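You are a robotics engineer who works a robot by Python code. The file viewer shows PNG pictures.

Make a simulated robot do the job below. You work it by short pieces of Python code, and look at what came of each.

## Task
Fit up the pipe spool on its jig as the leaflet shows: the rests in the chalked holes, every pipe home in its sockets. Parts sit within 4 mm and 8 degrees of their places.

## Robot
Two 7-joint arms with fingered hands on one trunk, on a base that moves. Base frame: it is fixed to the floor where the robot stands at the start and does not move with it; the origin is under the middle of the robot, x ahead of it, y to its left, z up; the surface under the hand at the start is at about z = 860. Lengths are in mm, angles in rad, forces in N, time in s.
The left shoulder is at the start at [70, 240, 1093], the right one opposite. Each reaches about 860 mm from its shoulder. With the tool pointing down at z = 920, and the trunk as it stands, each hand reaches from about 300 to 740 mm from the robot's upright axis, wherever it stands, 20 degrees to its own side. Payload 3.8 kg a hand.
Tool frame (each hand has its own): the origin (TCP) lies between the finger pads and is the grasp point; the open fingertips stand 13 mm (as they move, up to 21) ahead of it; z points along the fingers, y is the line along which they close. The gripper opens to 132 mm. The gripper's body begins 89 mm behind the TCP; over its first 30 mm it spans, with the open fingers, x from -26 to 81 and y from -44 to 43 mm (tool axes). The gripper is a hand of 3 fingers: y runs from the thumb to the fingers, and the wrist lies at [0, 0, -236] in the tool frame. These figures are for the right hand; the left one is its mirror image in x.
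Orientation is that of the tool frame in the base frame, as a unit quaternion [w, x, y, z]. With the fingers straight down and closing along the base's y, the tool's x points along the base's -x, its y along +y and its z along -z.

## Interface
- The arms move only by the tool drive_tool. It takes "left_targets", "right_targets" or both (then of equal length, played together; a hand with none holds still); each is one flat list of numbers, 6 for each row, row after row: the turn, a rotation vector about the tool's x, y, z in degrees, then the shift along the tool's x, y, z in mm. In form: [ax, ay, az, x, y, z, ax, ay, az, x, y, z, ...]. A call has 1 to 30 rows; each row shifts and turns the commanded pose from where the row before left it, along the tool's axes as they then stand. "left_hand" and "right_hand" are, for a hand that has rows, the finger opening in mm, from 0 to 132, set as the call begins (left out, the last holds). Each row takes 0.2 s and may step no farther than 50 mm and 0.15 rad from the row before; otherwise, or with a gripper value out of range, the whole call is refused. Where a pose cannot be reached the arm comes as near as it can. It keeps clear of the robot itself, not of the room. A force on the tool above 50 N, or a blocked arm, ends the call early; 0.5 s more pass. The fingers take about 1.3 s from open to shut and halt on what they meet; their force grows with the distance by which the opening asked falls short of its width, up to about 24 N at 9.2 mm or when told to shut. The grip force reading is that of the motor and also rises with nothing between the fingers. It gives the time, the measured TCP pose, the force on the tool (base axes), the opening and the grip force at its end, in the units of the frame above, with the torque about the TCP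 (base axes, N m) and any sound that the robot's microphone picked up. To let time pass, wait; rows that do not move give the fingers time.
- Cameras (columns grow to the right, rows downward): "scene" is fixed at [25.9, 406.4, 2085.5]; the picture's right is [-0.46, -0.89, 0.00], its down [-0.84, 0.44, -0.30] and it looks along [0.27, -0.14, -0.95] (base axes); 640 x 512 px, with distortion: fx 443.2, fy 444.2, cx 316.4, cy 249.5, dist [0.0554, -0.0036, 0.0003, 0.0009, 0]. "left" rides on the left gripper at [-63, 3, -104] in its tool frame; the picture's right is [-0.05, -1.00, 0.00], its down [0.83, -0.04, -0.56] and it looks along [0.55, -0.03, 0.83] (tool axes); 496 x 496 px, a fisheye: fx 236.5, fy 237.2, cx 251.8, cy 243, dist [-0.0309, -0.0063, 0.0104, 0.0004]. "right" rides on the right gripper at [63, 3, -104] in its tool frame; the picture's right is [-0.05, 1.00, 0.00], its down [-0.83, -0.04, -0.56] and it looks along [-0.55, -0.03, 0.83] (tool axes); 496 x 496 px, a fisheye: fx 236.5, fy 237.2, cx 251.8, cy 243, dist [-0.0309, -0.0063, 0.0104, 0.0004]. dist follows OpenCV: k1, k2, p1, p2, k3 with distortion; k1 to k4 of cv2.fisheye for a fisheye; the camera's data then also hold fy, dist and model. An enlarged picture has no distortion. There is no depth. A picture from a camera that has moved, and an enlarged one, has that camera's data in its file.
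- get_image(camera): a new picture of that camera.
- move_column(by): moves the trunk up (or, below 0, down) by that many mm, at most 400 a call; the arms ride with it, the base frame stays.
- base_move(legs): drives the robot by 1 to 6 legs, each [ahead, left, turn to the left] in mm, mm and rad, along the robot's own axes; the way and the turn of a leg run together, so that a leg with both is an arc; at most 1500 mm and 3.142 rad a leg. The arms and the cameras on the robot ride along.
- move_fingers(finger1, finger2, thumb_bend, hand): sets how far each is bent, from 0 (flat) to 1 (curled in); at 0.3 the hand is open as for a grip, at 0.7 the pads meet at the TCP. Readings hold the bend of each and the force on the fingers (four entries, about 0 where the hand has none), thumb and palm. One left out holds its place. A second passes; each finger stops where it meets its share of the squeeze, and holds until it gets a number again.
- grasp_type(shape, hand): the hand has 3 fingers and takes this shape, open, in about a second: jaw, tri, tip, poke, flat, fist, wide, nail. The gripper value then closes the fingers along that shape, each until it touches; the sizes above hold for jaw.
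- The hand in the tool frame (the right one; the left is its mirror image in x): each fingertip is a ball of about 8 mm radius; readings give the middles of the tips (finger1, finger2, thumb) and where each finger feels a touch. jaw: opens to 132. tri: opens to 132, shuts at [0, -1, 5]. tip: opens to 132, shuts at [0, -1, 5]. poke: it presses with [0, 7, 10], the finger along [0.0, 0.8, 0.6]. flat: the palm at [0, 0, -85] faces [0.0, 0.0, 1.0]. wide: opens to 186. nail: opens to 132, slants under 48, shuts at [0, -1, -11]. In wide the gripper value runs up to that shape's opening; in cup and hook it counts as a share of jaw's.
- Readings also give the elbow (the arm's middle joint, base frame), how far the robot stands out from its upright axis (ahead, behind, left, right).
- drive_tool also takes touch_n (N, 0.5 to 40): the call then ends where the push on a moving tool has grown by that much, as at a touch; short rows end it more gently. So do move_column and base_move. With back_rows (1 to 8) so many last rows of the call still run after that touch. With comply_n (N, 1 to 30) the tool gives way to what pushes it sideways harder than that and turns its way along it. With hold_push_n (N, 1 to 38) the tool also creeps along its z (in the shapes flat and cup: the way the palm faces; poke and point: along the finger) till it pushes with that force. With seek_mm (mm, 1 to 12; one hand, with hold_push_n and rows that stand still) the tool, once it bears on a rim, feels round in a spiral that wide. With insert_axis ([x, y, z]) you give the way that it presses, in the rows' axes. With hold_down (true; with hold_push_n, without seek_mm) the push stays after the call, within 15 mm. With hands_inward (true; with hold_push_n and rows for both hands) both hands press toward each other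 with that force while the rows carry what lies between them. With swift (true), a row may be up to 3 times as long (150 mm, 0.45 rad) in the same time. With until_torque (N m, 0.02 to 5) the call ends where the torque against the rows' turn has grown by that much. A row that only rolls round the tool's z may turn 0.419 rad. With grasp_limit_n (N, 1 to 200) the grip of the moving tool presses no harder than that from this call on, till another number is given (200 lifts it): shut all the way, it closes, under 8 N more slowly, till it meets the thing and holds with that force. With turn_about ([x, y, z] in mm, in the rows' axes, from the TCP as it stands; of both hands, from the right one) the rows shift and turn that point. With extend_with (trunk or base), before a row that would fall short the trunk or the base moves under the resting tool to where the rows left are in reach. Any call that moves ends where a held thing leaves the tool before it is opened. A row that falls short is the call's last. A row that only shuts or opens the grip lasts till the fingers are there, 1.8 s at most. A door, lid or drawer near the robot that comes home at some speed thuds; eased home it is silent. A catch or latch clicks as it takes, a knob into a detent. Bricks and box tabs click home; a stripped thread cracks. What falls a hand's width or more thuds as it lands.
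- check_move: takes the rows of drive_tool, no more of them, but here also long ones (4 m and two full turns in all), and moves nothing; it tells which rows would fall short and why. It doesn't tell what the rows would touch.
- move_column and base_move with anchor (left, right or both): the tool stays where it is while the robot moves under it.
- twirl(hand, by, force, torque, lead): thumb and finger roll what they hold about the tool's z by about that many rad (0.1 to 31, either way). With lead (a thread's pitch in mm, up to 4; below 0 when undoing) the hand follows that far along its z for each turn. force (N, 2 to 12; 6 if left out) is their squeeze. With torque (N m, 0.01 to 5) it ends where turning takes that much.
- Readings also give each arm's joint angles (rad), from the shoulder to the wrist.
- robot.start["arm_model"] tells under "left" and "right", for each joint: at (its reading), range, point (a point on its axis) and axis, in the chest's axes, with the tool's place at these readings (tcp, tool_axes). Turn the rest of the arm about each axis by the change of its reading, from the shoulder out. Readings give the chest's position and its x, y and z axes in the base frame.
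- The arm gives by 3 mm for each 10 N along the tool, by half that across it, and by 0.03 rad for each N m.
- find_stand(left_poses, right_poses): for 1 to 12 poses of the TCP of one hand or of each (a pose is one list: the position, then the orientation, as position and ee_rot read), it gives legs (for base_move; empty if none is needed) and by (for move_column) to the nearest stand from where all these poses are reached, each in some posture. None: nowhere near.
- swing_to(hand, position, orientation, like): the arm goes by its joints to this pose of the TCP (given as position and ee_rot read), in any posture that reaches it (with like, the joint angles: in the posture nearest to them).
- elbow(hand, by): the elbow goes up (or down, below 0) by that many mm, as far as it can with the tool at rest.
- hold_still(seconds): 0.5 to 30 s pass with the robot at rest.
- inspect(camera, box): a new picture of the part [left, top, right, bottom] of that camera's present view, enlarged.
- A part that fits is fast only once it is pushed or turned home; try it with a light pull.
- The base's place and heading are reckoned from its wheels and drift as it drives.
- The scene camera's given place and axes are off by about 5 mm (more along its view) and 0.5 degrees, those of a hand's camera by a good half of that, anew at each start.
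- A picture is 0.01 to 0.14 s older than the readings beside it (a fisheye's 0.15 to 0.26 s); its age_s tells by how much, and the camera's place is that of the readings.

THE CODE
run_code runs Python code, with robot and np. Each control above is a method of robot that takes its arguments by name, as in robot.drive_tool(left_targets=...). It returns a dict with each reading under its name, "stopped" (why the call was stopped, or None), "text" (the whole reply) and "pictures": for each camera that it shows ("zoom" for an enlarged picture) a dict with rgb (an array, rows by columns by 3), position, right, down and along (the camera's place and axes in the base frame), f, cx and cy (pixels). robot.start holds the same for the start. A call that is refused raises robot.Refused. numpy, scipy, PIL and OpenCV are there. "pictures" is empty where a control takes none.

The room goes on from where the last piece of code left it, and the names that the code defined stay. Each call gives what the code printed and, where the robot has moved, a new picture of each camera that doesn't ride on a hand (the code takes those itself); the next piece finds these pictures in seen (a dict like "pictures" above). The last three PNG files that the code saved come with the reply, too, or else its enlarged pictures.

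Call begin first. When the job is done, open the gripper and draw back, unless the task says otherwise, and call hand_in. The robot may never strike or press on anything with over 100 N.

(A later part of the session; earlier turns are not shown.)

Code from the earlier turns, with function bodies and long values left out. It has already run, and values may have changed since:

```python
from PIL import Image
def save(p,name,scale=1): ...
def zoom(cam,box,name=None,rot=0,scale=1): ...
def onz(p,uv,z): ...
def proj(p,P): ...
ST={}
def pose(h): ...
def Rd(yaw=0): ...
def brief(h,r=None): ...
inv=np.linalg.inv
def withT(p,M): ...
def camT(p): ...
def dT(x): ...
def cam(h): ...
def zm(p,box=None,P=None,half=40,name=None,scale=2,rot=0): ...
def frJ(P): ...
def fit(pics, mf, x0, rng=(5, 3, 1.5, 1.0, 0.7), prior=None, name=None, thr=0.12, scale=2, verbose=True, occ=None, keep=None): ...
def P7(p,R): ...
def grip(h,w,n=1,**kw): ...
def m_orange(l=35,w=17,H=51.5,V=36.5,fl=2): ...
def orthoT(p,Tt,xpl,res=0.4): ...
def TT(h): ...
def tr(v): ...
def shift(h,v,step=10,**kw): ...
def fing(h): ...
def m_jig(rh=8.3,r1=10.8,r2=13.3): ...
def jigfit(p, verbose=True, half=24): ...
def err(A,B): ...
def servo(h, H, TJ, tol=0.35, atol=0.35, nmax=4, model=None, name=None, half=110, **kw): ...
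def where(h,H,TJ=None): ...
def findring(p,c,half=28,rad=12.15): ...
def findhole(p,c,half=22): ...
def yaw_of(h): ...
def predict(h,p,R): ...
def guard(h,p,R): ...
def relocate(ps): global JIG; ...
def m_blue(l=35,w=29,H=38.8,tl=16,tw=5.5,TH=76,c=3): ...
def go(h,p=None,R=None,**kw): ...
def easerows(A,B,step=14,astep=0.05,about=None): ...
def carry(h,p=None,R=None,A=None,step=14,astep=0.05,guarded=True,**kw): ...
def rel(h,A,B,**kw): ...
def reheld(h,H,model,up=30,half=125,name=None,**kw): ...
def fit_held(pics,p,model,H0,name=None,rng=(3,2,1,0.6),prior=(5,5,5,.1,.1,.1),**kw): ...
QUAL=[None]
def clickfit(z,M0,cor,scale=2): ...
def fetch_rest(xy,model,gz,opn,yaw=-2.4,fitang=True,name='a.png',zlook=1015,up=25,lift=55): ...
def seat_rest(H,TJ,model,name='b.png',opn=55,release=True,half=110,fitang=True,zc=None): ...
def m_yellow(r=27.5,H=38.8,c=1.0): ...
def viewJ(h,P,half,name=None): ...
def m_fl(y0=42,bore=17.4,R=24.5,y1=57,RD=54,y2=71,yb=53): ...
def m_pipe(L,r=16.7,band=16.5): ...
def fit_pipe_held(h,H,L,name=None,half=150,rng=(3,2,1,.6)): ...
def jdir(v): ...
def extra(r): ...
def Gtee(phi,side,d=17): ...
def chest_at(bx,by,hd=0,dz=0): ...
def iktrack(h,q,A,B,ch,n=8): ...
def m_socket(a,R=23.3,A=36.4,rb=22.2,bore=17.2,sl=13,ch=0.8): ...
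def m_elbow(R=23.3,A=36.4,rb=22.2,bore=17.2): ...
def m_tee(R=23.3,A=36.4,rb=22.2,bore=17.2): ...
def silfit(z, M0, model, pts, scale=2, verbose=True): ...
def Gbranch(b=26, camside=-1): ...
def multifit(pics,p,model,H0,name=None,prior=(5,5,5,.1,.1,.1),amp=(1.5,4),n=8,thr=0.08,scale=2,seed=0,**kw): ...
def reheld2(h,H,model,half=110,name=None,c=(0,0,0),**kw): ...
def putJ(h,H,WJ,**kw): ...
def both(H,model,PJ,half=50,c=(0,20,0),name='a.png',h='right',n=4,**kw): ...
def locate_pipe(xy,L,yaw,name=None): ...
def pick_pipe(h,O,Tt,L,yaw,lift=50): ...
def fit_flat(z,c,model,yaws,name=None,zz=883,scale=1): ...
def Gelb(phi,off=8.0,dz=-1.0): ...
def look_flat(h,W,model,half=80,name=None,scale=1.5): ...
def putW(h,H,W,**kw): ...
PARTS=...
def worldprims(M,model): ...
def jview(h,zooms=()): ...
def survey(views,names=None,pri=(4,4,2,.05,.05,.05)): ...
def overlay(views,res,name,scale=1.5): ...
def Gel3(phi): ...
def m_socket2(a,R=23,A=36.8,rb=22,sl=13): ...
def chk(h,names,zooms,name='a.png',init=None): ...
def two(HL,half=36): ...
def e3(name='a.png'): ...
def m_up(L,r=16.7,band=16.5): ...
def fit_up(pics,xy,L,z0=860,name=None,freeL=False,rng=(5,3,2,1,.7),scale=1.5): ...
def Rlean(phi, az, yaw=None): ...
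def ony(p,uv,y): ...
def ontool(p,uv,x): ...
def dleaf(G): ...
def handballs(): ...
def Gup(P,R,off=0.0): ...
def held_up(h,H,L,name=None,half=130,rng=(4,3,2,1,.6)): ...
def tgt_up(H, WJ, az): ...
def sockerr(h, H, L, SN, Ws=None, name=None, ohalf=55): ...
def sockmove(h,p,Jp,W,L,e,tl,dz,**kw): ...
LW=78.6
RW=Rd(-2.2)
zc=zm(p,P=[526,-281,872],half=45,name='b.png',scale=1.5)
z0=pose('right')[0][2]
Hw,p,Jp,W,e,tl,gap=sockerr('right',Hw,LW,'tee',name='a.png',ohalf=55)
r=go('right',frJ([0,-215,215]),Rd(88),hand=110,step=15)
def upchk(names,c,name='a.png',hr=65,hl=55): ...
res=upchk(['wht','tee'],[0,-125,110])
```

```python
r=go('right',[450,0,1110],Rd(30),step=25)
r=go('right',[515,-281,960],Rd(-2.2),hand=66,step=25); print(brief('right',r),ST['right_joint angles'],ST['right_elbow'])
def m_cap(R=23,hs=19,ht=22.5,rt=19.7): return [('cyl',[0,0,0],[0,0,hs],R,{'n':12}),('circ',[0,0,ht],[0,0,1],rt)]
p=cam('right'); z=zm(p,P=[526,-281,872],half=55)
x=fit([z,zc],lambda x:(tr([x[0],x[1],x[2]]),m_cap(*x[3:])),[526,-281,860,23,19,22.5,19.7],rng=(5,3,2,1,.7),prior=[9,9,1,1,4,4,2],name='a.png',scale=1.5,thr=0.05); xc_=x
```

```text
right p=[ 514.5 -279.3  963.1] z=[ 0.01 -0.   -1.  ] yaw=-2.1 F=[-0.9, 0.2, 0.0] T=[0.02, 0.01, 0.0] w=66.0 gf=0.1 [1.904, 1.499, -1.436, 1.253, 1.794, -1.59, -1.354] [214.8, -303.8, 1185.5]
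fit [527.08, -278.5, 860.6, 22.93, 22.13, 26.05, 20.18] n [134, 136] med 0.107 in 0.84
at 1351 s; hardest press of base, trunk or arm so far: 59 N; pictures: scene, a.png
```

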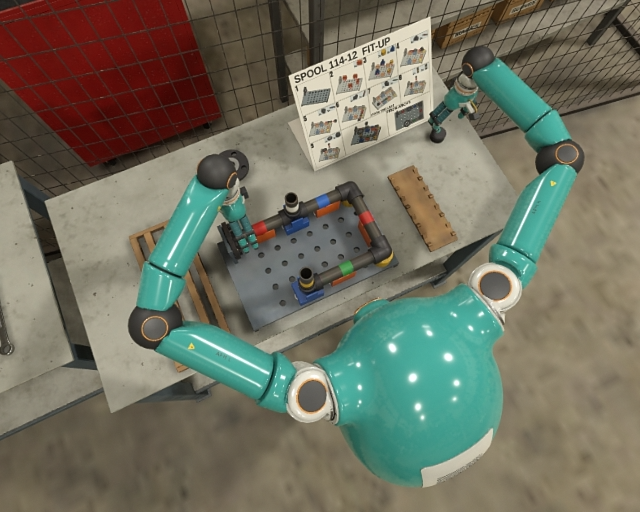

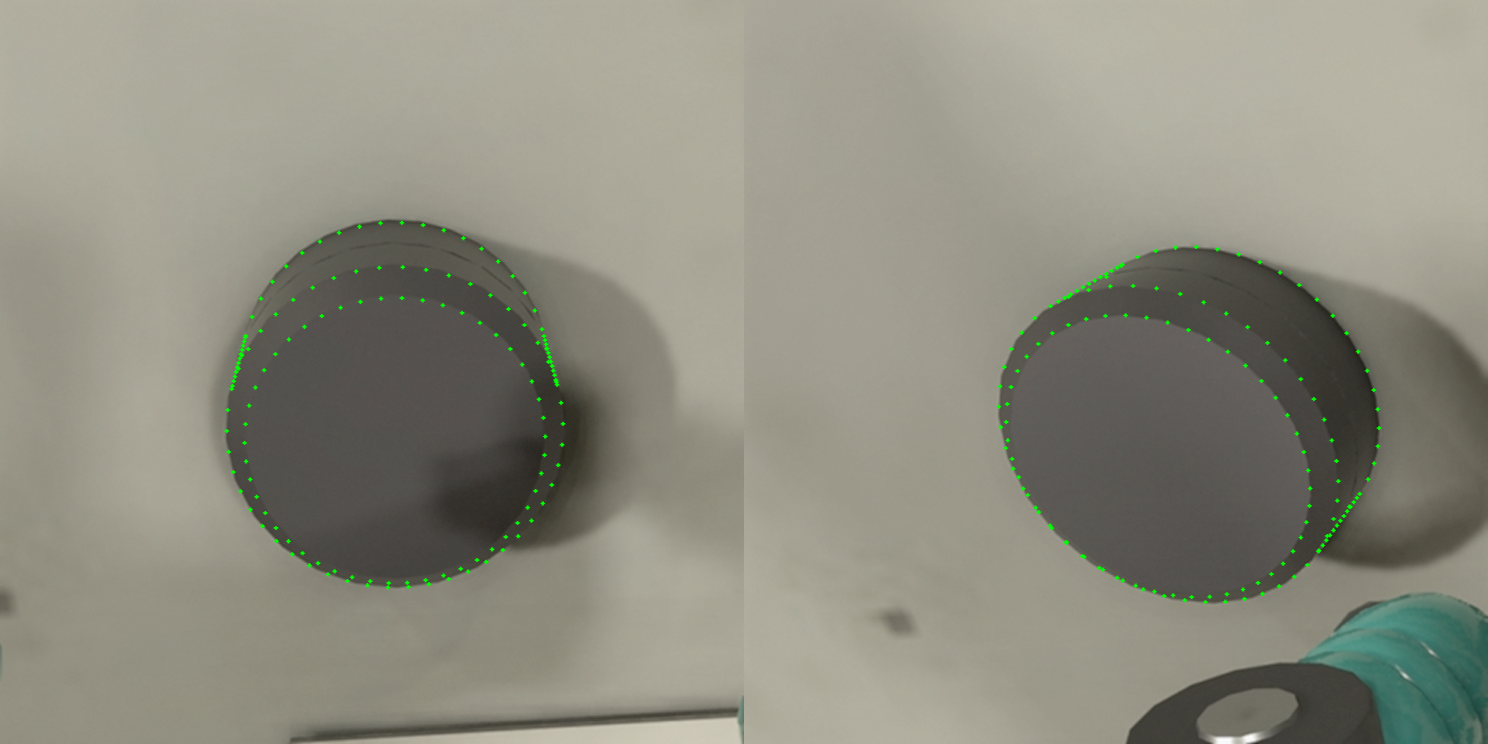

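```python
MC=m_cap(23,22.2,26.1,20.2)
def fitcap(x0,half=90,name=None):
    p=cam('right'); z=zm(p,P=np.r_[x0[:2],875],half=half)
    return fit([z],lambda x:(tr(x),MC),x0[:3],rng=(3,2,1,.7),prior=[5,5,1],name=name,scale=1.5,thr=0.05),p
xc=np.array(xc_[:3]); G=Gup(xc+[0,0,13.5],RW)
r=rel('right',p['Tt'],tr([0,0,28])@G,step=10,touch_n=3)
xc,p=fitcap(xc); G=Gup(xc+[0,0,13.5],RW)
r=rel('right',p['Tt'],tr([0,0,1.5])@G,step=3,touch_n=2); print(brief('right',r))
xc,p=fitcap(xc,110); d=inv(p['Tt'])@np.r_[xc+[0,0,13.5],1]; print(d)
if np.hypot(d[0],d[1])>0.8 or abs(d[2]-4.5)>1.2:
    r=rel('right',p['Tt'],Gup(xc+[0,0,13.5],RW),step=1,touch_n=2); xc,p=fitcap(xc,110); d=inv(p['Tt'])@np.r_[xc+[0,0,13.5],1]; print(d)
Hc=inv(p['Tt'])@tr(xc)
grip('right',50,2); grip('right',0,3); print(fing('right'),ST['right_mean force'])
r=carry('right',pose('right')[0]+[0,0,25],step=4); print(brief('right',r))
def held_cap(H,name=None):
    p=cam('right'); z=zm(p,P=(p['Tt']@H)[:3,3]+[0,0,13],half=100)
    Hn=fit_held([z],p,MC,H,name=name,prior=(3,3,3,.06,.06,1e-4),rng=(3,2,1,.6),scale=1.5,thr=0.05)
    W=p['Tt']@Hn; print(' axis',np.degrees(W[:2,2]).round(2),'foot',W[:3,3]); return Hn,p
Hc,p=held_cap(Hc,'a.png'); print(ST['right_mean force'])
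```

```text
fit [526.16, -277.77, 860.75] n [141] med 0.072 in 0.88
right p=[ 527.7 -279.2  881.2] z=[-0.  0. -1.] yaw=-2.2 F=[-1.0, -0.3, 0.2] T=[0.03, -0.04, 0.0] w=66.0 gf=0.0
fit [527.52, -278.81, 859.42] n [139] med 0.091 in 0.89
[-0.15 -0.14  7.55  1.  ]
fit [527.4, -278.05, 859.5] n [138] med 0.099 in 0.9
[-0.64  0.54  4.73  1.  ]
w=38.5 gf=24.2 ff=[11.0, 10.7, 0.0, 0.0, 21.6, 0.0] tips=[[12.3, 26.4, 4.5], [-12.4, 26.5, 5.0], [0.9, -28.4, 2.6]] [0.01, -0.08, -0.12]
right p=[ 526.4 -278.7  902.2] z=[-0.  0. -1.] yaw=-2.6 F=[0.3, -1.1, -2.6] T=[-0.04, 0.02, -0.02] w=38.1 gf=23.9
held delta [-0.28  0.26  1.23] [ 0.36  0.06 -0.  ] q (114, 0.051, 0.86)
 axis [ 0.08 -0.32] foot [ 527.03 -276.91  884.96]
[-0.04, 0.03, -2.2]
at 1364 s; hardest press of base, trunk or arm so far: 59 N; pictures: scene, a.png
```

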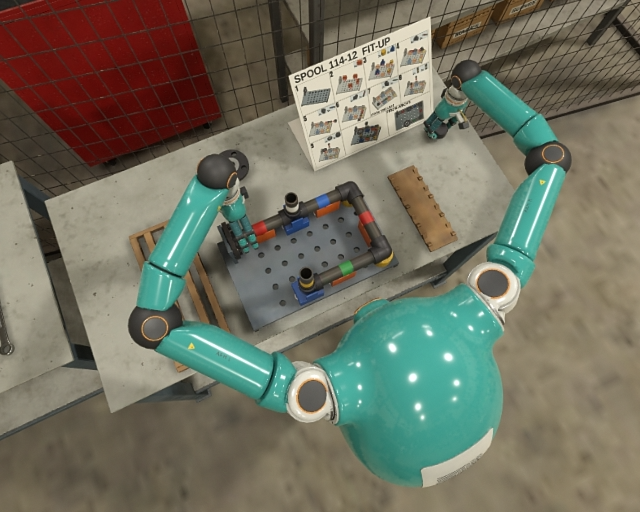

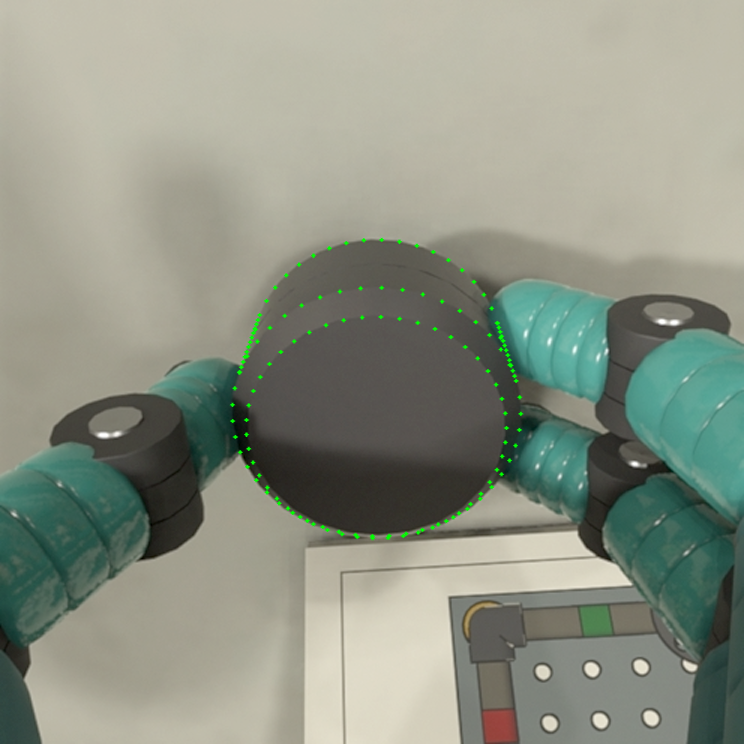

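```python
r=carry('right',[490,-150,930],step=12)
r=carry('right',[470,-20,1060],step=14)
ZW=85.4+LW
TC=tgt_up(Hc,[0.9,-124.8,ZW],-2.2)
r=putJ('right',Hc,tr([0,-90,22])@TC,step=14)
r=putJ('right',Hc,tr([0,0,22])@TC,step=10); print(brief('right',r),ST['right_joint angles'],ST['right_elbow'])
def toperr(h,H,model,PN,Lp,name=None,ohalf=45,zhalf=80,pri=(3,3,3,.06,.06,1e-4),cz=13):
    # held part (origin = middle of its mouth, z up) against the top of upright pipe PN
    o='left' if h=='right' else 'right'; Wp0,mp=PARTS[PN]; top0=(Wp0@[0,0,Lp/2,1])[:3]
    p=cam(h); Jp=jigfit(p,verbose=False); z=zm(p,P=(p['Tt']@H)[:3,3]+[0,0,cz],half=zhalf+20)
    H=fit_held([z],p,model,H,prior=pri,rng=(3,2,1,.6),scale=1.5,thr=0.05); W=inv(Jp)@p['Tt']@H
    z2=zm(p,P=(Jp@np.r_[top0,1])[:3],half=zhalf)
    po=cam(o); Jo=jigfit(po,verbose=False); zo=zm(po,P=(Jo@np.r_[top0,1])[:3],half=ohalf)
    V=[[withT(z2,inv(Jp)@camT(z2))],[withT(zo,inv(Jo)@camT(zo))]]; A=[];b=[];ims=[];out=[]
    for k,v in enumerate(V):
        Wh=W
        if k==1:
            x=fit(v,lambda x:(W@dT(x),model),np.zeros(6),rng=(3,2,1,.6),prior=(1.5,1.5,1.5,.01,.01,1e-4),verbose=False,thr=0.06); Wh=W@dT(x)
        x=fit(v,lambda x:(Wp0@dT(x),mp),np.zeros(6),rng=(3,2,1,.6),prior=(2,2,.5,.015,.015,1e-4),verbose=False,thr=0.08,occ=worldprims(Wh,model)+[q for n in PARTS if n!=PN for q in worldprims(*PARTS[n])]); Wk=Wp0@dT(x)
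        m=(Wk@[0,0,Lp/2,1])[:3]; d=m-v[0]['position']; n=np.array([-d[1],d[0],0]); n/=np.linalg.norm(n)
        A.append(n[:2]); b.append(n@(Wh[:3,3]-m)); print('  cam',k,'top',m.round(2),'mouth',Wh[:3,3].round(2),'tilt held',np.degrees(Wh[:2,2]).round(2),'pipe',np.degrees(Wk[:2,2]).round(2),QUAL[0])
        if name:
            PARTS['_p']=(Wh,model); overlay(v,{'_p':Wh,PN:Wk},'t.tif'); PARTS.pop('_p'); ims.append(np.array(Image.open('t.tif')))
    if name: Image.fromarray(np.hstack(ims)).save(name)
    e=np.linalg.solve(A,b); gap=W[2,3]-top0[2]; print(' offset',e.round(2),'gap',round(gap,1))
    return H,p,Jp,W,e,W[:2,2].copy(),gap
Hc,p,Jp,W,e,tl,gap=toperr('right',Hc,MC,'wht',LW,'a.png')
```

```text
Traceback (most recent call last):
  File "code160", line 1, in <module>
    r=carry('right',[490,-150,930],step=12)
  File "code45", line 19, in carry
    if r['stopped'] and not ('touch_n' in kw and 'as much as was asked' in r['stopped']): raise RuntimeError(r['stopped'])
                                                                                          ^^^^^^^^^^^^^^^^^^^^^^^^^^^^^^^^
RuntimeError: stopped in row 8 (right hand): the held thing left the tool; the commanded pose is now the measured one
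at 1366 s; hardest press of base, trunk or arm so far: 59 N; pictures: scene
```

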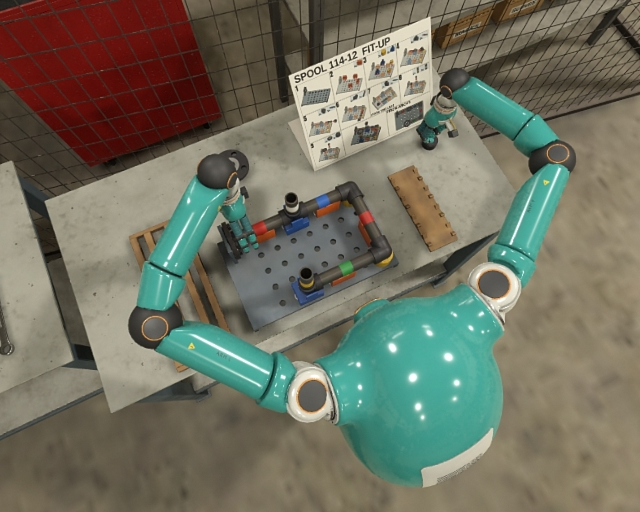

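```python
print(brief('right'),fing('right'),ST.get('heard'))
p=cam('right'); save(p,'r.png',2); z=zoom('scene',[390,100,470,170],'b.png')
```

```text
right p=[ 515.  -234.3  910.4] z=[-0.  0. -1.] yaw=-2.6 F=[-0.4, 0.9, -0.3] T=[-0.04, -0.01, 0.02] w=9.0 gf=23.7 w=9.0 gf=23.7 ff=[0.1, 0.0, 0.0, 0.0, 0.0, 0.0] tips=[[11.8, 3.6, 0.9], [-11.9, 3.8, 1.5], [0.1, -0.9, -2.5]] thud
at 1367 s; hardest press of base, trunk or arm so far: 59 N; pictures: scene, r.png, b.png
```

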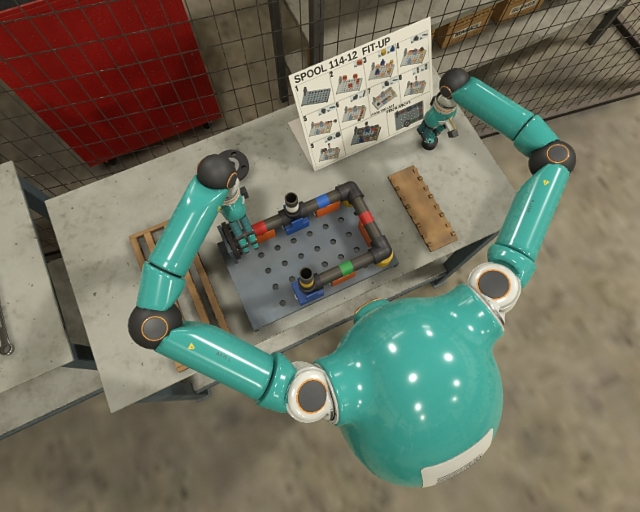

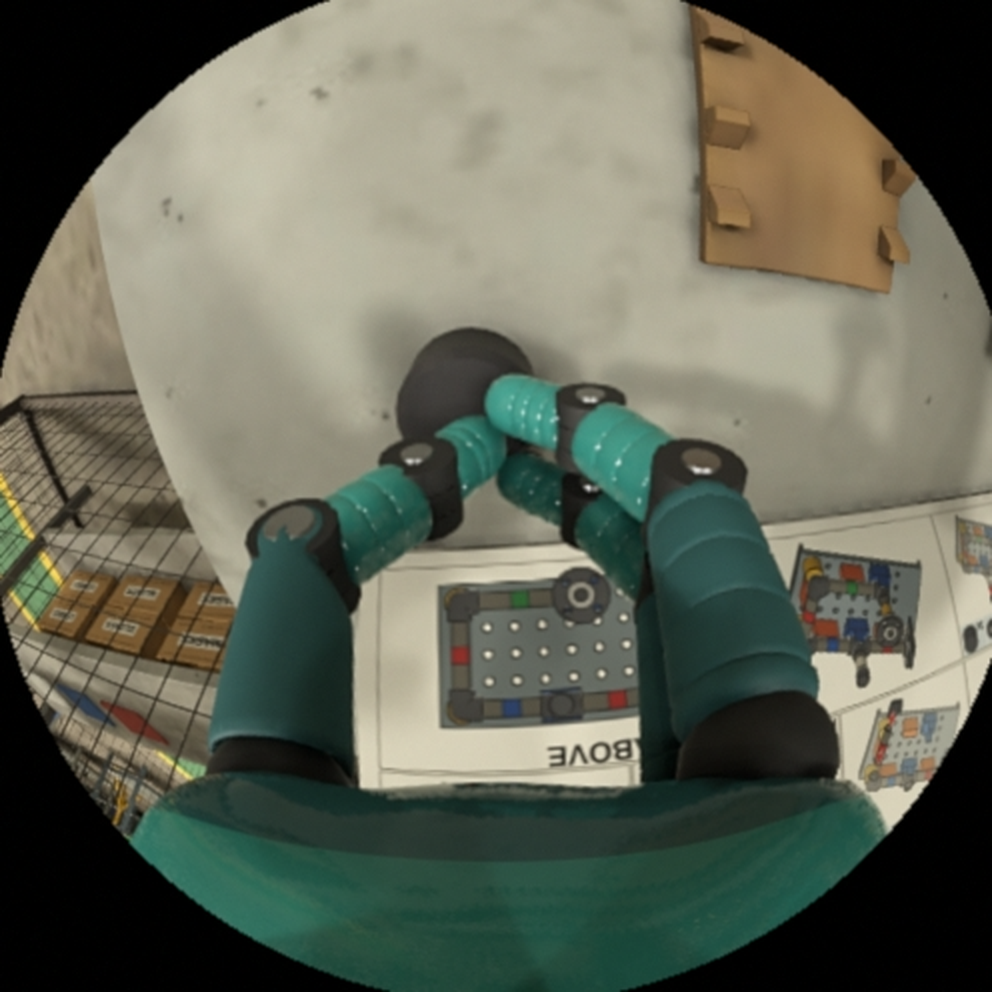

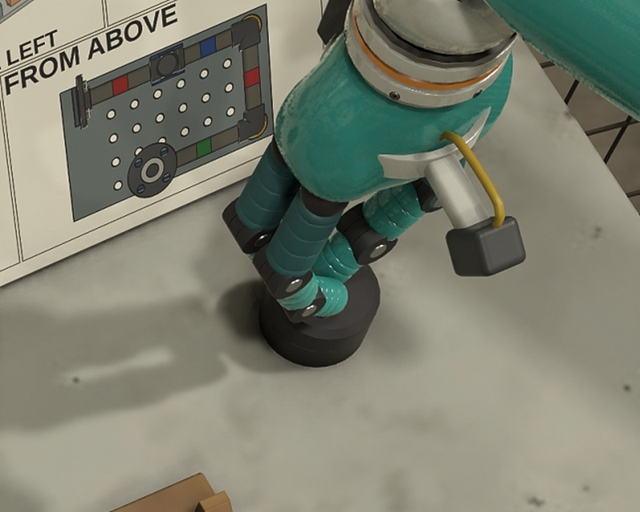

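```python
r=shift('right',[0,0,20],step=8); grip('right',66,3)
p=cam('right'); c0=onz(p,proj(p,[517,-243,886]),886); z=zm(p,P=[517,-243,875],half=80)
best=None
for dx in (-8,0,8):
    for dy in (-8,0,8):
        x=fit([z],lambda x:(tr(x),MC),[517+dx,-243+dy,860],rng=(6,4,2,1,.7),prior=[15,15,1],thr=0.05,verbose=False); sc=QUAL[0][0]*QUAL[0][2]
        if best is None or sc>best[0]: best=(sc,x)
xc=best[1]; xc,p=fitcap(xc,90,'a.png')
```

```text
fit [517.37, -243.44, 860.35] n [139] med 0.064 in 0.92
at 1370 s; hardest press of base, trunk or arm so far: 59 N; pictures: scene, a.png
```

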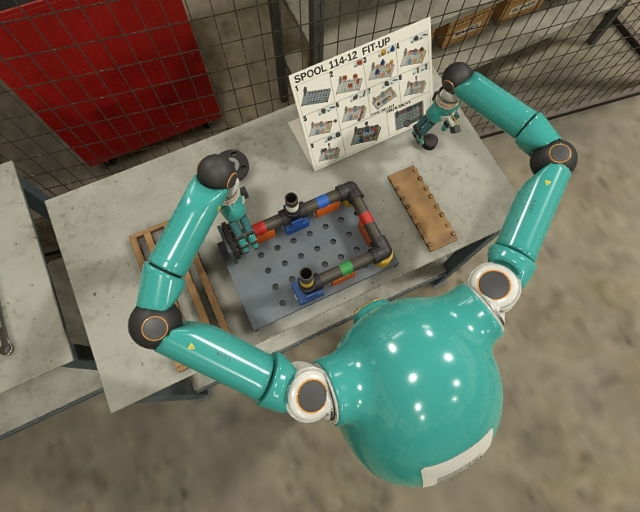

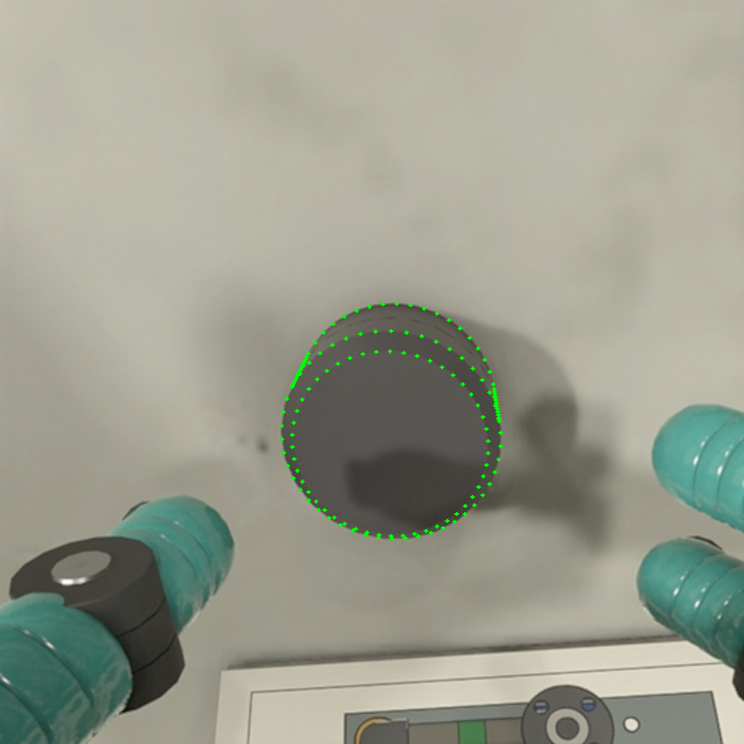

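```python
HT=10.8
grip('right',58,2)
r=rel('right',p['Tt'],tr([0,0,12])@Gup(xc+[0,0,HT],RW),step=6,touch_n=2)
xc,p=fitcap(xc,110)
r=rel('right',p['Tt'],Gup(xc+[0,0,HT],RW),step=2,touch_n=2); print(brief('right',r))
xc,p=fitcap(xc,110); d=inv(p['Tt'])@np.r_[xc+[0,0,HT],1]; print(d)
if np.hypot(d[0],d[1])>0.8 or abs(d[2]-4.5)>1.2:
    r=rel('right',p['Tt'],Gup(xc+[0,0,HT],RW),step=1,touch_n=2); xc,p=fitcap(xc,110); d=inv(p['Tt'])@np.r_[xc+[0,0,HT],1]; print(d)
Hc=inv(p['Tt'])@tr(xc)
grip('right',47,2); print(fing('right')); grip('right',36.5,4); print(fing('right'),ST['right_mean force'])
r=carry('right',pose('right')[0]+[0,0,6],step=2); print(brief('right',r))
Hc,p=held_cap(Hc); print(ST['right_mean force'],fing('right'))
r=carry('right',[500,-200,pose('right')[0][2]],step=8); print(brief('right',r))
Hc,p=held_cap(Hc,'a.png'); print(ST['right_mean force'],fing('right'))
```

```text
fit [517.19, -243.78, 860.29] n [140] med 0.11 in 0.83
right p=[ 518.  -244.9  877.1] z=[ 0.01 -0.   -1.  ] yaw=-2.1 F=[-0.3, 0.6, -0.2] T=[-0.02, 0.0, -0.02] w=57.0 gf=0.0
fit [517.68, -244.26, 860.01] n [139] med 0.122 in 0.87
[0.67 0.66 5.15 1.  ]
fit [516.86, -244.31, 860.66] n [138] med 0.111 in 0.85
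[ 0.85 -0.32  4.2   1.  ]
w=47.0 gf=0.0 ff=[0.0, 0.1, 0.0, 0.0, 0.0, 0.1] tips=[[11.6, 31.0, 5.1], [-12.0, 30.7, 4.9], [0.0, -32.5, 4.3]]
w=39.5 gf=9.0 ff=[4.9, 3.9, 0.1, 0.1, 8.4, 0.0] tips=[[12.3, 27.9, 5.0], [-11.9, 27.0, 5.4], [0.3, -29.5, 4.1]] [0.14, 0.04, 0.14]
right p=[ 516.4 -242.8  880. ] z=[-0.  0. -1.] yaw=-2.1 F=[1.0, 0.6, -1.8] T=[-0.01, 0.01, 0.04] w=39.2 gf=6.2
held delta [ 0.65  1.31 -1.19] [-0.71 -0.54 -0.  ] q (115, 0.054, 0.89)
 axis [-0.51  0.69] foot [ 516.98 -240.96  863.78]
[-0.03, -0.01, -2.28] w=39.0 gf=6.7 ff=[3.9, 2.9, 0.0, 0.0, 6.6, 0.0] tips=[[12.3, 27.9, 5.0], [-11.9, 27.0, 5.4], [0.3, -29.5, 4.1]]
right p=[ 501.1 -202.   882.3] z=[-0.  0. -1.] yaw=-2.1 F=[-0.4, 0.0, -2.0] T=[0.01, -0.03, 0.01] w=39.2 gf=7.1
held delta [-0.08 -0.23  0.03] [-0.03  0.82 -0.  ] q (116, 0.058, 0.89)
 axis [0.37 0.71] foot [ 501.88 -200.25  865.4 ]
[-0.19, -0.83, -2.36] w=39.2 gf=7.3 ff=[3.9, 3.1, 0.0, 0.0, 6.7, 0.1] tips=[[12.3, 27.9, 5.0], [-11.9, 27.0, 5.4], [0.3, -29.5, 4.1]]
at 1385 s; hardest press of base, trunk or arm so far: 59 N; pictures: scene, a.png
```

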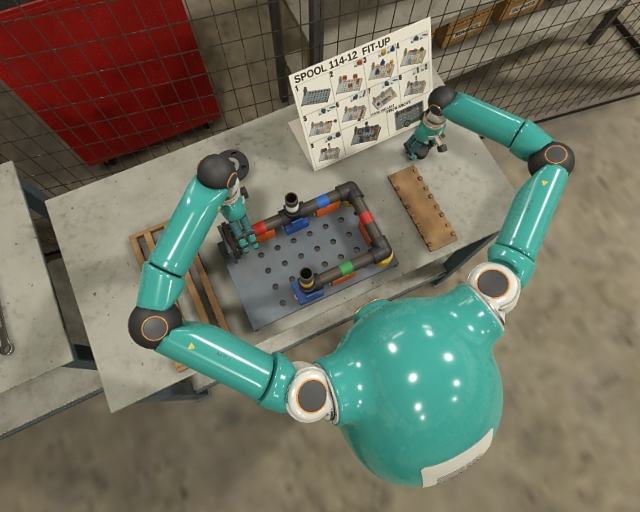

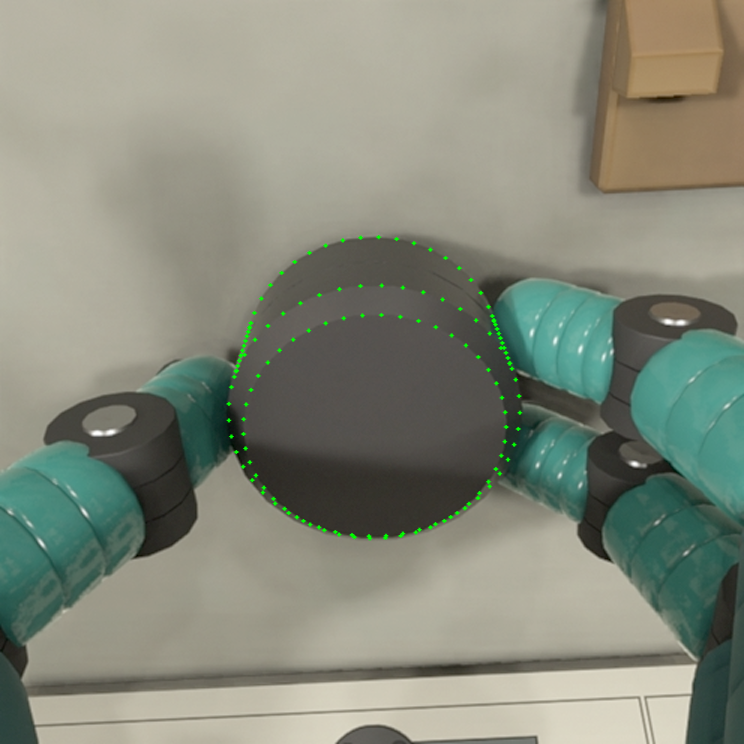

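```python
grip('right',33.3,3); print(fing('right'))
zz=pose('right')[0][2]
Hc,p=held_cap(Hc); H0c=Hc.copy()
for k,pt in enumerate([[500,-300],[500,-200],[515,-290],[505,-190]]):
    r=carry('right',pt+[zz],step=12); Hc,p=held_cap(Hc); print(fing('right'))
print((Hc[:3,3]-H0c[:3,3]))
```

```text
w=38.6 gf=15.3 ff=[7.5, 6.7, 0.0, 0.0, 13.8, 0.1] tips=[[12.3, 27.9, 5.0], [-12.1, 26.5, 5.1], [-0.5, -27.7, 3.7]]
held delta [-0.09 -0.05  0.33] [-0.13  0.25 -0.  ] q (116, 0.051, 0.88)
 axis [0.62 0.84] foot [ 501.74 -200.36  865.63]
held delta [ 0.1   0.15 -0.25] [ 0.34 -0.55 -0.  ] q (114, 0.047, 0.89)
 axis [0.01 0.5 ] foot [ 498.17 -296.29  865.79]
w=38.2 gf=12.9 ff=[6.8, 5.8, 0.0, 0.1, 12.3, 0.1] tips=[[12.3, 27.9, 5.0], [-12.1, 26.5, 5.1], [-0.5, -27.7, 3.7]]
held delta [ 0.01 -0.05  0.1 ] [-0.1 -0.1 -0. ] q (117, 0.049, 0.91)
 axis [-0.18  0.63] foot [ 502.4  -199.33  866.08]
w=38.2 gf=13.4 ff=[6.9, 6.0, 0.1, 0.0, 12.3, 0.1] tips=[[12.3, 27.9, 5.0], [-12.1, 26.5, 5.1], [-0.5, -27.7, 3.7]]
held delta [ 0.03  0.06 -0.09] [ 0.05 -0.03  0.  ] q (115, 0.046, 0.89)
 axis [-0.1   0.62] foot [ 514.2  -288.74  864.87]
w=38.2 gf=13.0 ff=[6.8, 5.9, 0.0, 0.0, 12.2, 0.1] tips=[[12.3, 27.9, 5.0], [-12.1, 26.5, 5.1], [-0.5, -27.7, 3.7]]
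held delta [ 0.01 -0.01 -0.02] [-0.06  0.01 -0.  ] q (115, 0.049, 0.88)
 axis [-0.15  0.6 ] foot [ 505.04 -188.07  866.57]
w=38.2 gf=13.4 ff=[6.9, 5.9, 0.0, 0.1, 12.2, 0.0] tips=[[12.3, 27.9, 5.0], [-12.1, 26.5, 5.1], [-0.5, -27.7, 3.7]]
[-0.14  0.16  0.26]
at 1399 s; hardest press of base, trunk or arm so far: 59 N; pictures: scene, 2000_zoom.png, 2005_zoom.png, 2010_zoom.png
```

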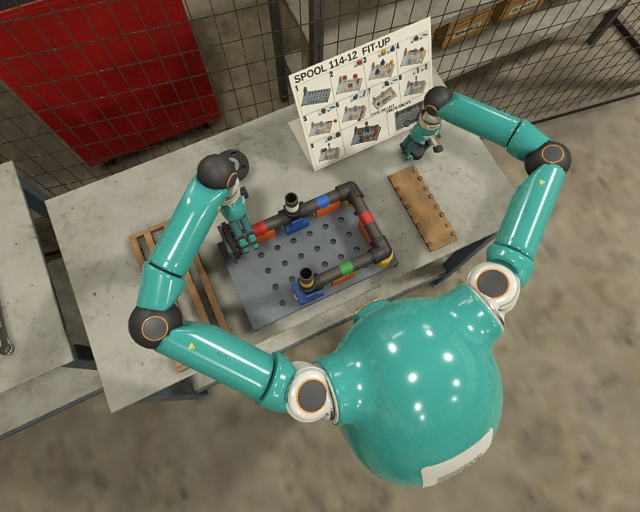

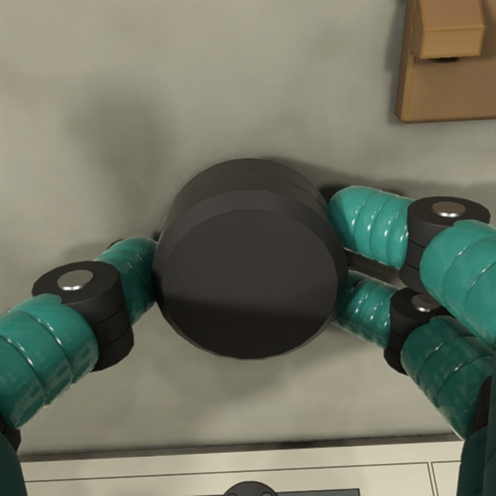

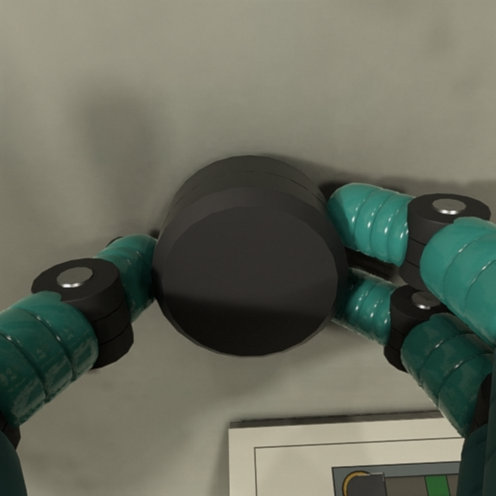

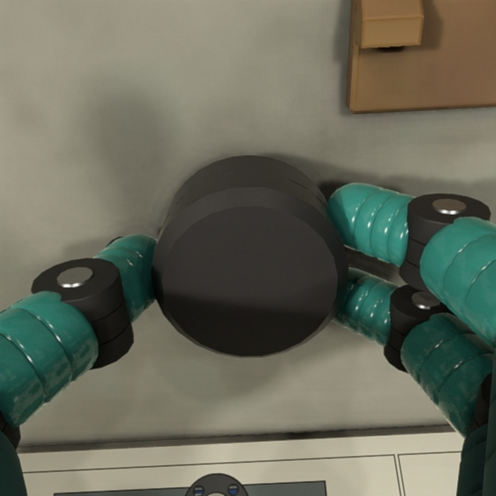

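```python
r=carry('right',[505,-150,925],step=10)
r=carry('right',[480,-20,1030],step=14)
ZW=85.4+LW
TC=tgt_up(Hc,[0.9,-124.8,ZW],-2.2)
r=putJ('right',Hc,tr([0,-110,20])@TC,step=14)
r=putJ('right',Hc,tr([0,0,20])@TC,step=12); print(brief('right',r),ST['right_joint angles'],ST['right_elbow'])
def toperr(h,H,model,PN,Lp,name=None,ohalf=45,zhalf=80,pri=(3,3,3,.06,.06,1e-4),cz=13):
    # held part (origin = middle of its mouth, z up) against the top of upright pipe PN
    o='left' if h=='right' else 'right'; Wp0,mp=PARTS[PN]; top0=(Wp0@[0,0,Lp/2,1])[:3]
    p=cam(h); Jp=jigfit(p,verbose=False); z=zm(p,P=(p['Tt']@H)[:3,3]+[0,0,cz],half=zhalf+20)
    H=fit_held([z],p,model,H,prior=pri,rng=(3,2,1,.6),scale=1.5,thr=0.05); W=inv(Jp)@p['Tt']@H
    z2=zm(p,P=(Jp@np.r_[top0,1])[:3],half=zhalf)
    po=cam(o); Jo=jigfit(po,verbose=False); zo=zm(po,P=(Jo@np.r_[top0,1])[:3],half=ohalf)
    V=[[withT(z2,inv(Jp)@camT(z2))],[withT(zo,inv(Jo)@camT(zo))]]; A=[];b=[];ims=[];out=[]
    for k,v in enumerate(V):
        Wh=W
        if k==1:
            x=fit(v,lambda x:(W@dT(x),model),np.zeros(6),rng=(3,2,1,.6),prior=(1.5,1.5,1.5,.01,.01,1e-4),verbose=False,thr=0.06); Wh=W@dT(x)
        x=fit(v,lambda x:(Wp0@dT(x),mp),np.zeros(6),rng=(3,2,1,.6),prior=(2,2,.5,.015,.015,1e-4),verbose=False,thr=0.08,occ=worldprims(Wh,model)+[q for n in PARTS if n!=PN for q in worldprims(*PARTS[n])]); Wk=Wp0@dT(x)
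        m=(Wk@[0,0,Lp/2,1])[:3]; d=m-v[0]['position']; n=np.array([-d[1],d[0],0]); n/=np.linalg.norm(n)
        A.append(n[:2]); b.append(n@(Wh[:3,3]-m)); print('  cam',k,'top',m.round(2),'mouth',Wh[:3,3].round(2),'tilt held',np.degrees(Wh[:2,2]).round(2),'pipe',np.degrees(Wk[:2,2]).round(2),QUAL[0])
        if name:
            PARTS['_p']=(Wh,model); overlay(v,{'_p':Wh,PN:Wk},'t.tif'); PARTS.pop('_p'); ims.append(np.array(Image.open('t.tif')))
    if name: Image.fromarray(np.hstack(ims)).save(name)
    e=np.linalg.solve(A,b); gap=W[2,3]-top0[2]; print(' offset',e.round(2),'gap',round(gap,1))
    return H,p,Jp,W,e,W[:2,2].copy(),gap
Hc,p,Jp,W,e,tl,gap=toperr('right',Hc,MC,'wht',LW,'a.png',zhalf=100); print(fing('right'))
```

```text
right p=[ 464.6  248.5 1092.3] z=[-0.    0.02 -1.  ] yaw=-2.8 F=[0.1, -0.8, -1.9] T=[0.0, -0.03, 0.01] w=38.5 gf=13.4 [2.384, 0.532, -1.354, 1.148, 1.977, -1.744, -0.346] [327.9, -15.3, 1260.9]
held delta [-0.12  0.08  1.09] [-0.6   0.02 -0.  ] q (113, 0.059, 0.91)
  cam 0 top [   0.31 -124.22  169.18] mouth [   1.37 -123.88  184.94] tilt held [0.08 0.15] pipe [-0.61 -0.09] (83, 0.072, 0.9)
  cam 1 top [   1.77 -125.29  164.77] mouth [   0.92 -123.8   186.6 ] tilt held [0.18 0.12] pipe [ 0.15 -3.05] (149, 0.122, 0.85)
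 offset [-0.75  0.39] gap 20.9
w=38.5 gf=13.7 ff=[7.7, 5.8, 0.1, 0.1, 12.7, 0.0] tips=[[12.3, 27.9, 5.0], [-11.6, 26.8, 4.8], [-0.2, -27.7, 3.8]]
at 1412 s; hardest press of base, trunk or arm so far: 59 N; pictures: scene, a.png
```

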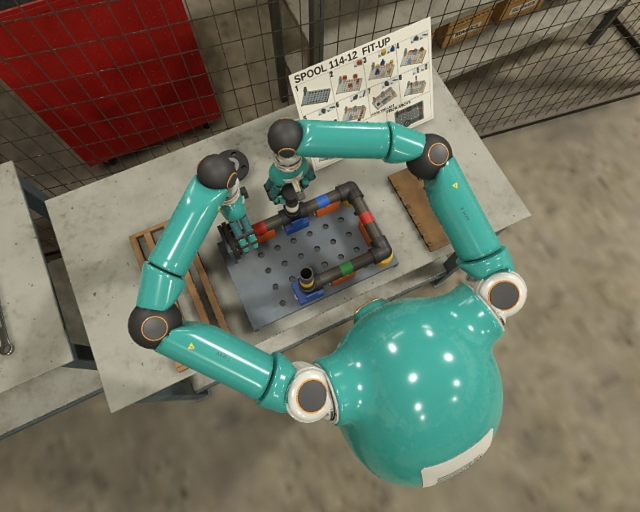

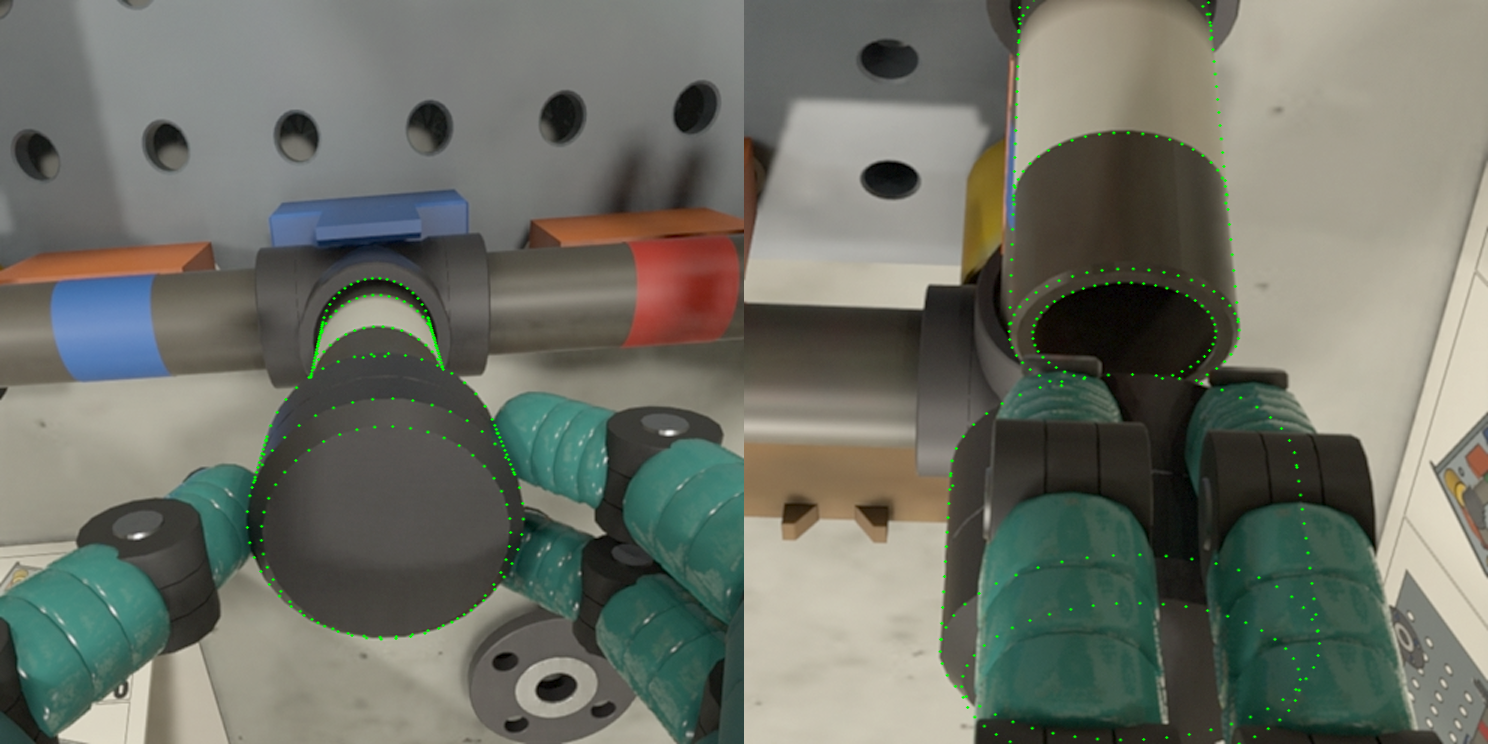

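```python
r=shift('right',jdir([0.3,-0.4,4-gap]),step=3,touch_n=3)
Hc,p,Jp,W,e,tl,gap=toperr('right',Hc,MC,'wht',LW,'a.png',zhalf=100)
d=W[:2,3]-[1.3,-124.4]; print('d',d)
if np.abs(d).max()<1.6:
    r=shift('right',jdir([-d[0]*.8,-d[1]*.8,-1]),step=1,touch_n=3)
    z0=pose('right')[0][2]
    r=shift('right',[0,0,-20],step=1.2,touch_n=4); print(brief('right',r), pose('right')[0][2]-z0)
    Hc,p,Jp,W,e,tl,gap=toperr('right',Hc,MC,'wht',LW,'b.png',zhalf=100); print(ST['right_mean force'],fing('right'))
```

```text
held delta [-0.04 -0.02 -0.01] [-0.04  0.04 -0.  ] q (114, 0.047, 0.93)
  cam 0 top [   0.31 -124.19  168.53] mouth [   2.49 -124.01  167.37] tilt held [0.14 0.23] pipe [-0.68 -0.04] (65, 0.062, 0.92)
  cam 1 top [   0.16 -114.5   173.3 ] mouth [   1.98 -127.02  167.09] tilt held [0.51 0.21] pipe [-0.05  0.84] (96, 0.136, 0.8)
 offset [0.63 0.22] gap 3.4
d [1.19 0.39]
right p=[ 463.8  247.8 1059.4] z=[-0.    0.02 -1.  ] yaw=-2.6 F=[0.4, 0.1, -1.4] T=[0.02, 0.01, 0.01] w=38.6 gf=13.9 STOP: stopped in row 15 (right hand): the force on the tool changed by as much as was asked; the commanded pose now lies on the row's line, as far along as the tool got -15.199999999999818
held delta [ 0.09 -0.15  0.1 ] [ 0.2  -0.31 -0.  ] q (114, 0.053, 0.96)
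  cam 0 top [   1.86 -124.73  164.09] mouth [   1.39 -124.61  152.02] tilt held [-0.11 -0.14] pipe [ 0.09 -0.23] (30, 0.059, 0.9)
  cam 1 top [   0.7  -122.78  166.54] mouth [   0.59 -126.75  151.75] tilt held [ 0.92 -0.22] pipe [-0.94  1.37] (61, 0.107, 0.84)
 offset [-0.48  0.12] gap -12.0
[0.56, -0.22, -1.98] w=38.6 gf=13.8 ff=[7.9, 6.3, 0.0, 0.0, 13.1, 0.0] tips=[[12.3, 27.9, 5.0], [-11.8, 25.8, 5.3], [-0.2, -27.7, 3.8]]
at 1420 s; hardest press of base, trunk or arm so far: 59 N; pictures: scene, a.png, b.png
```

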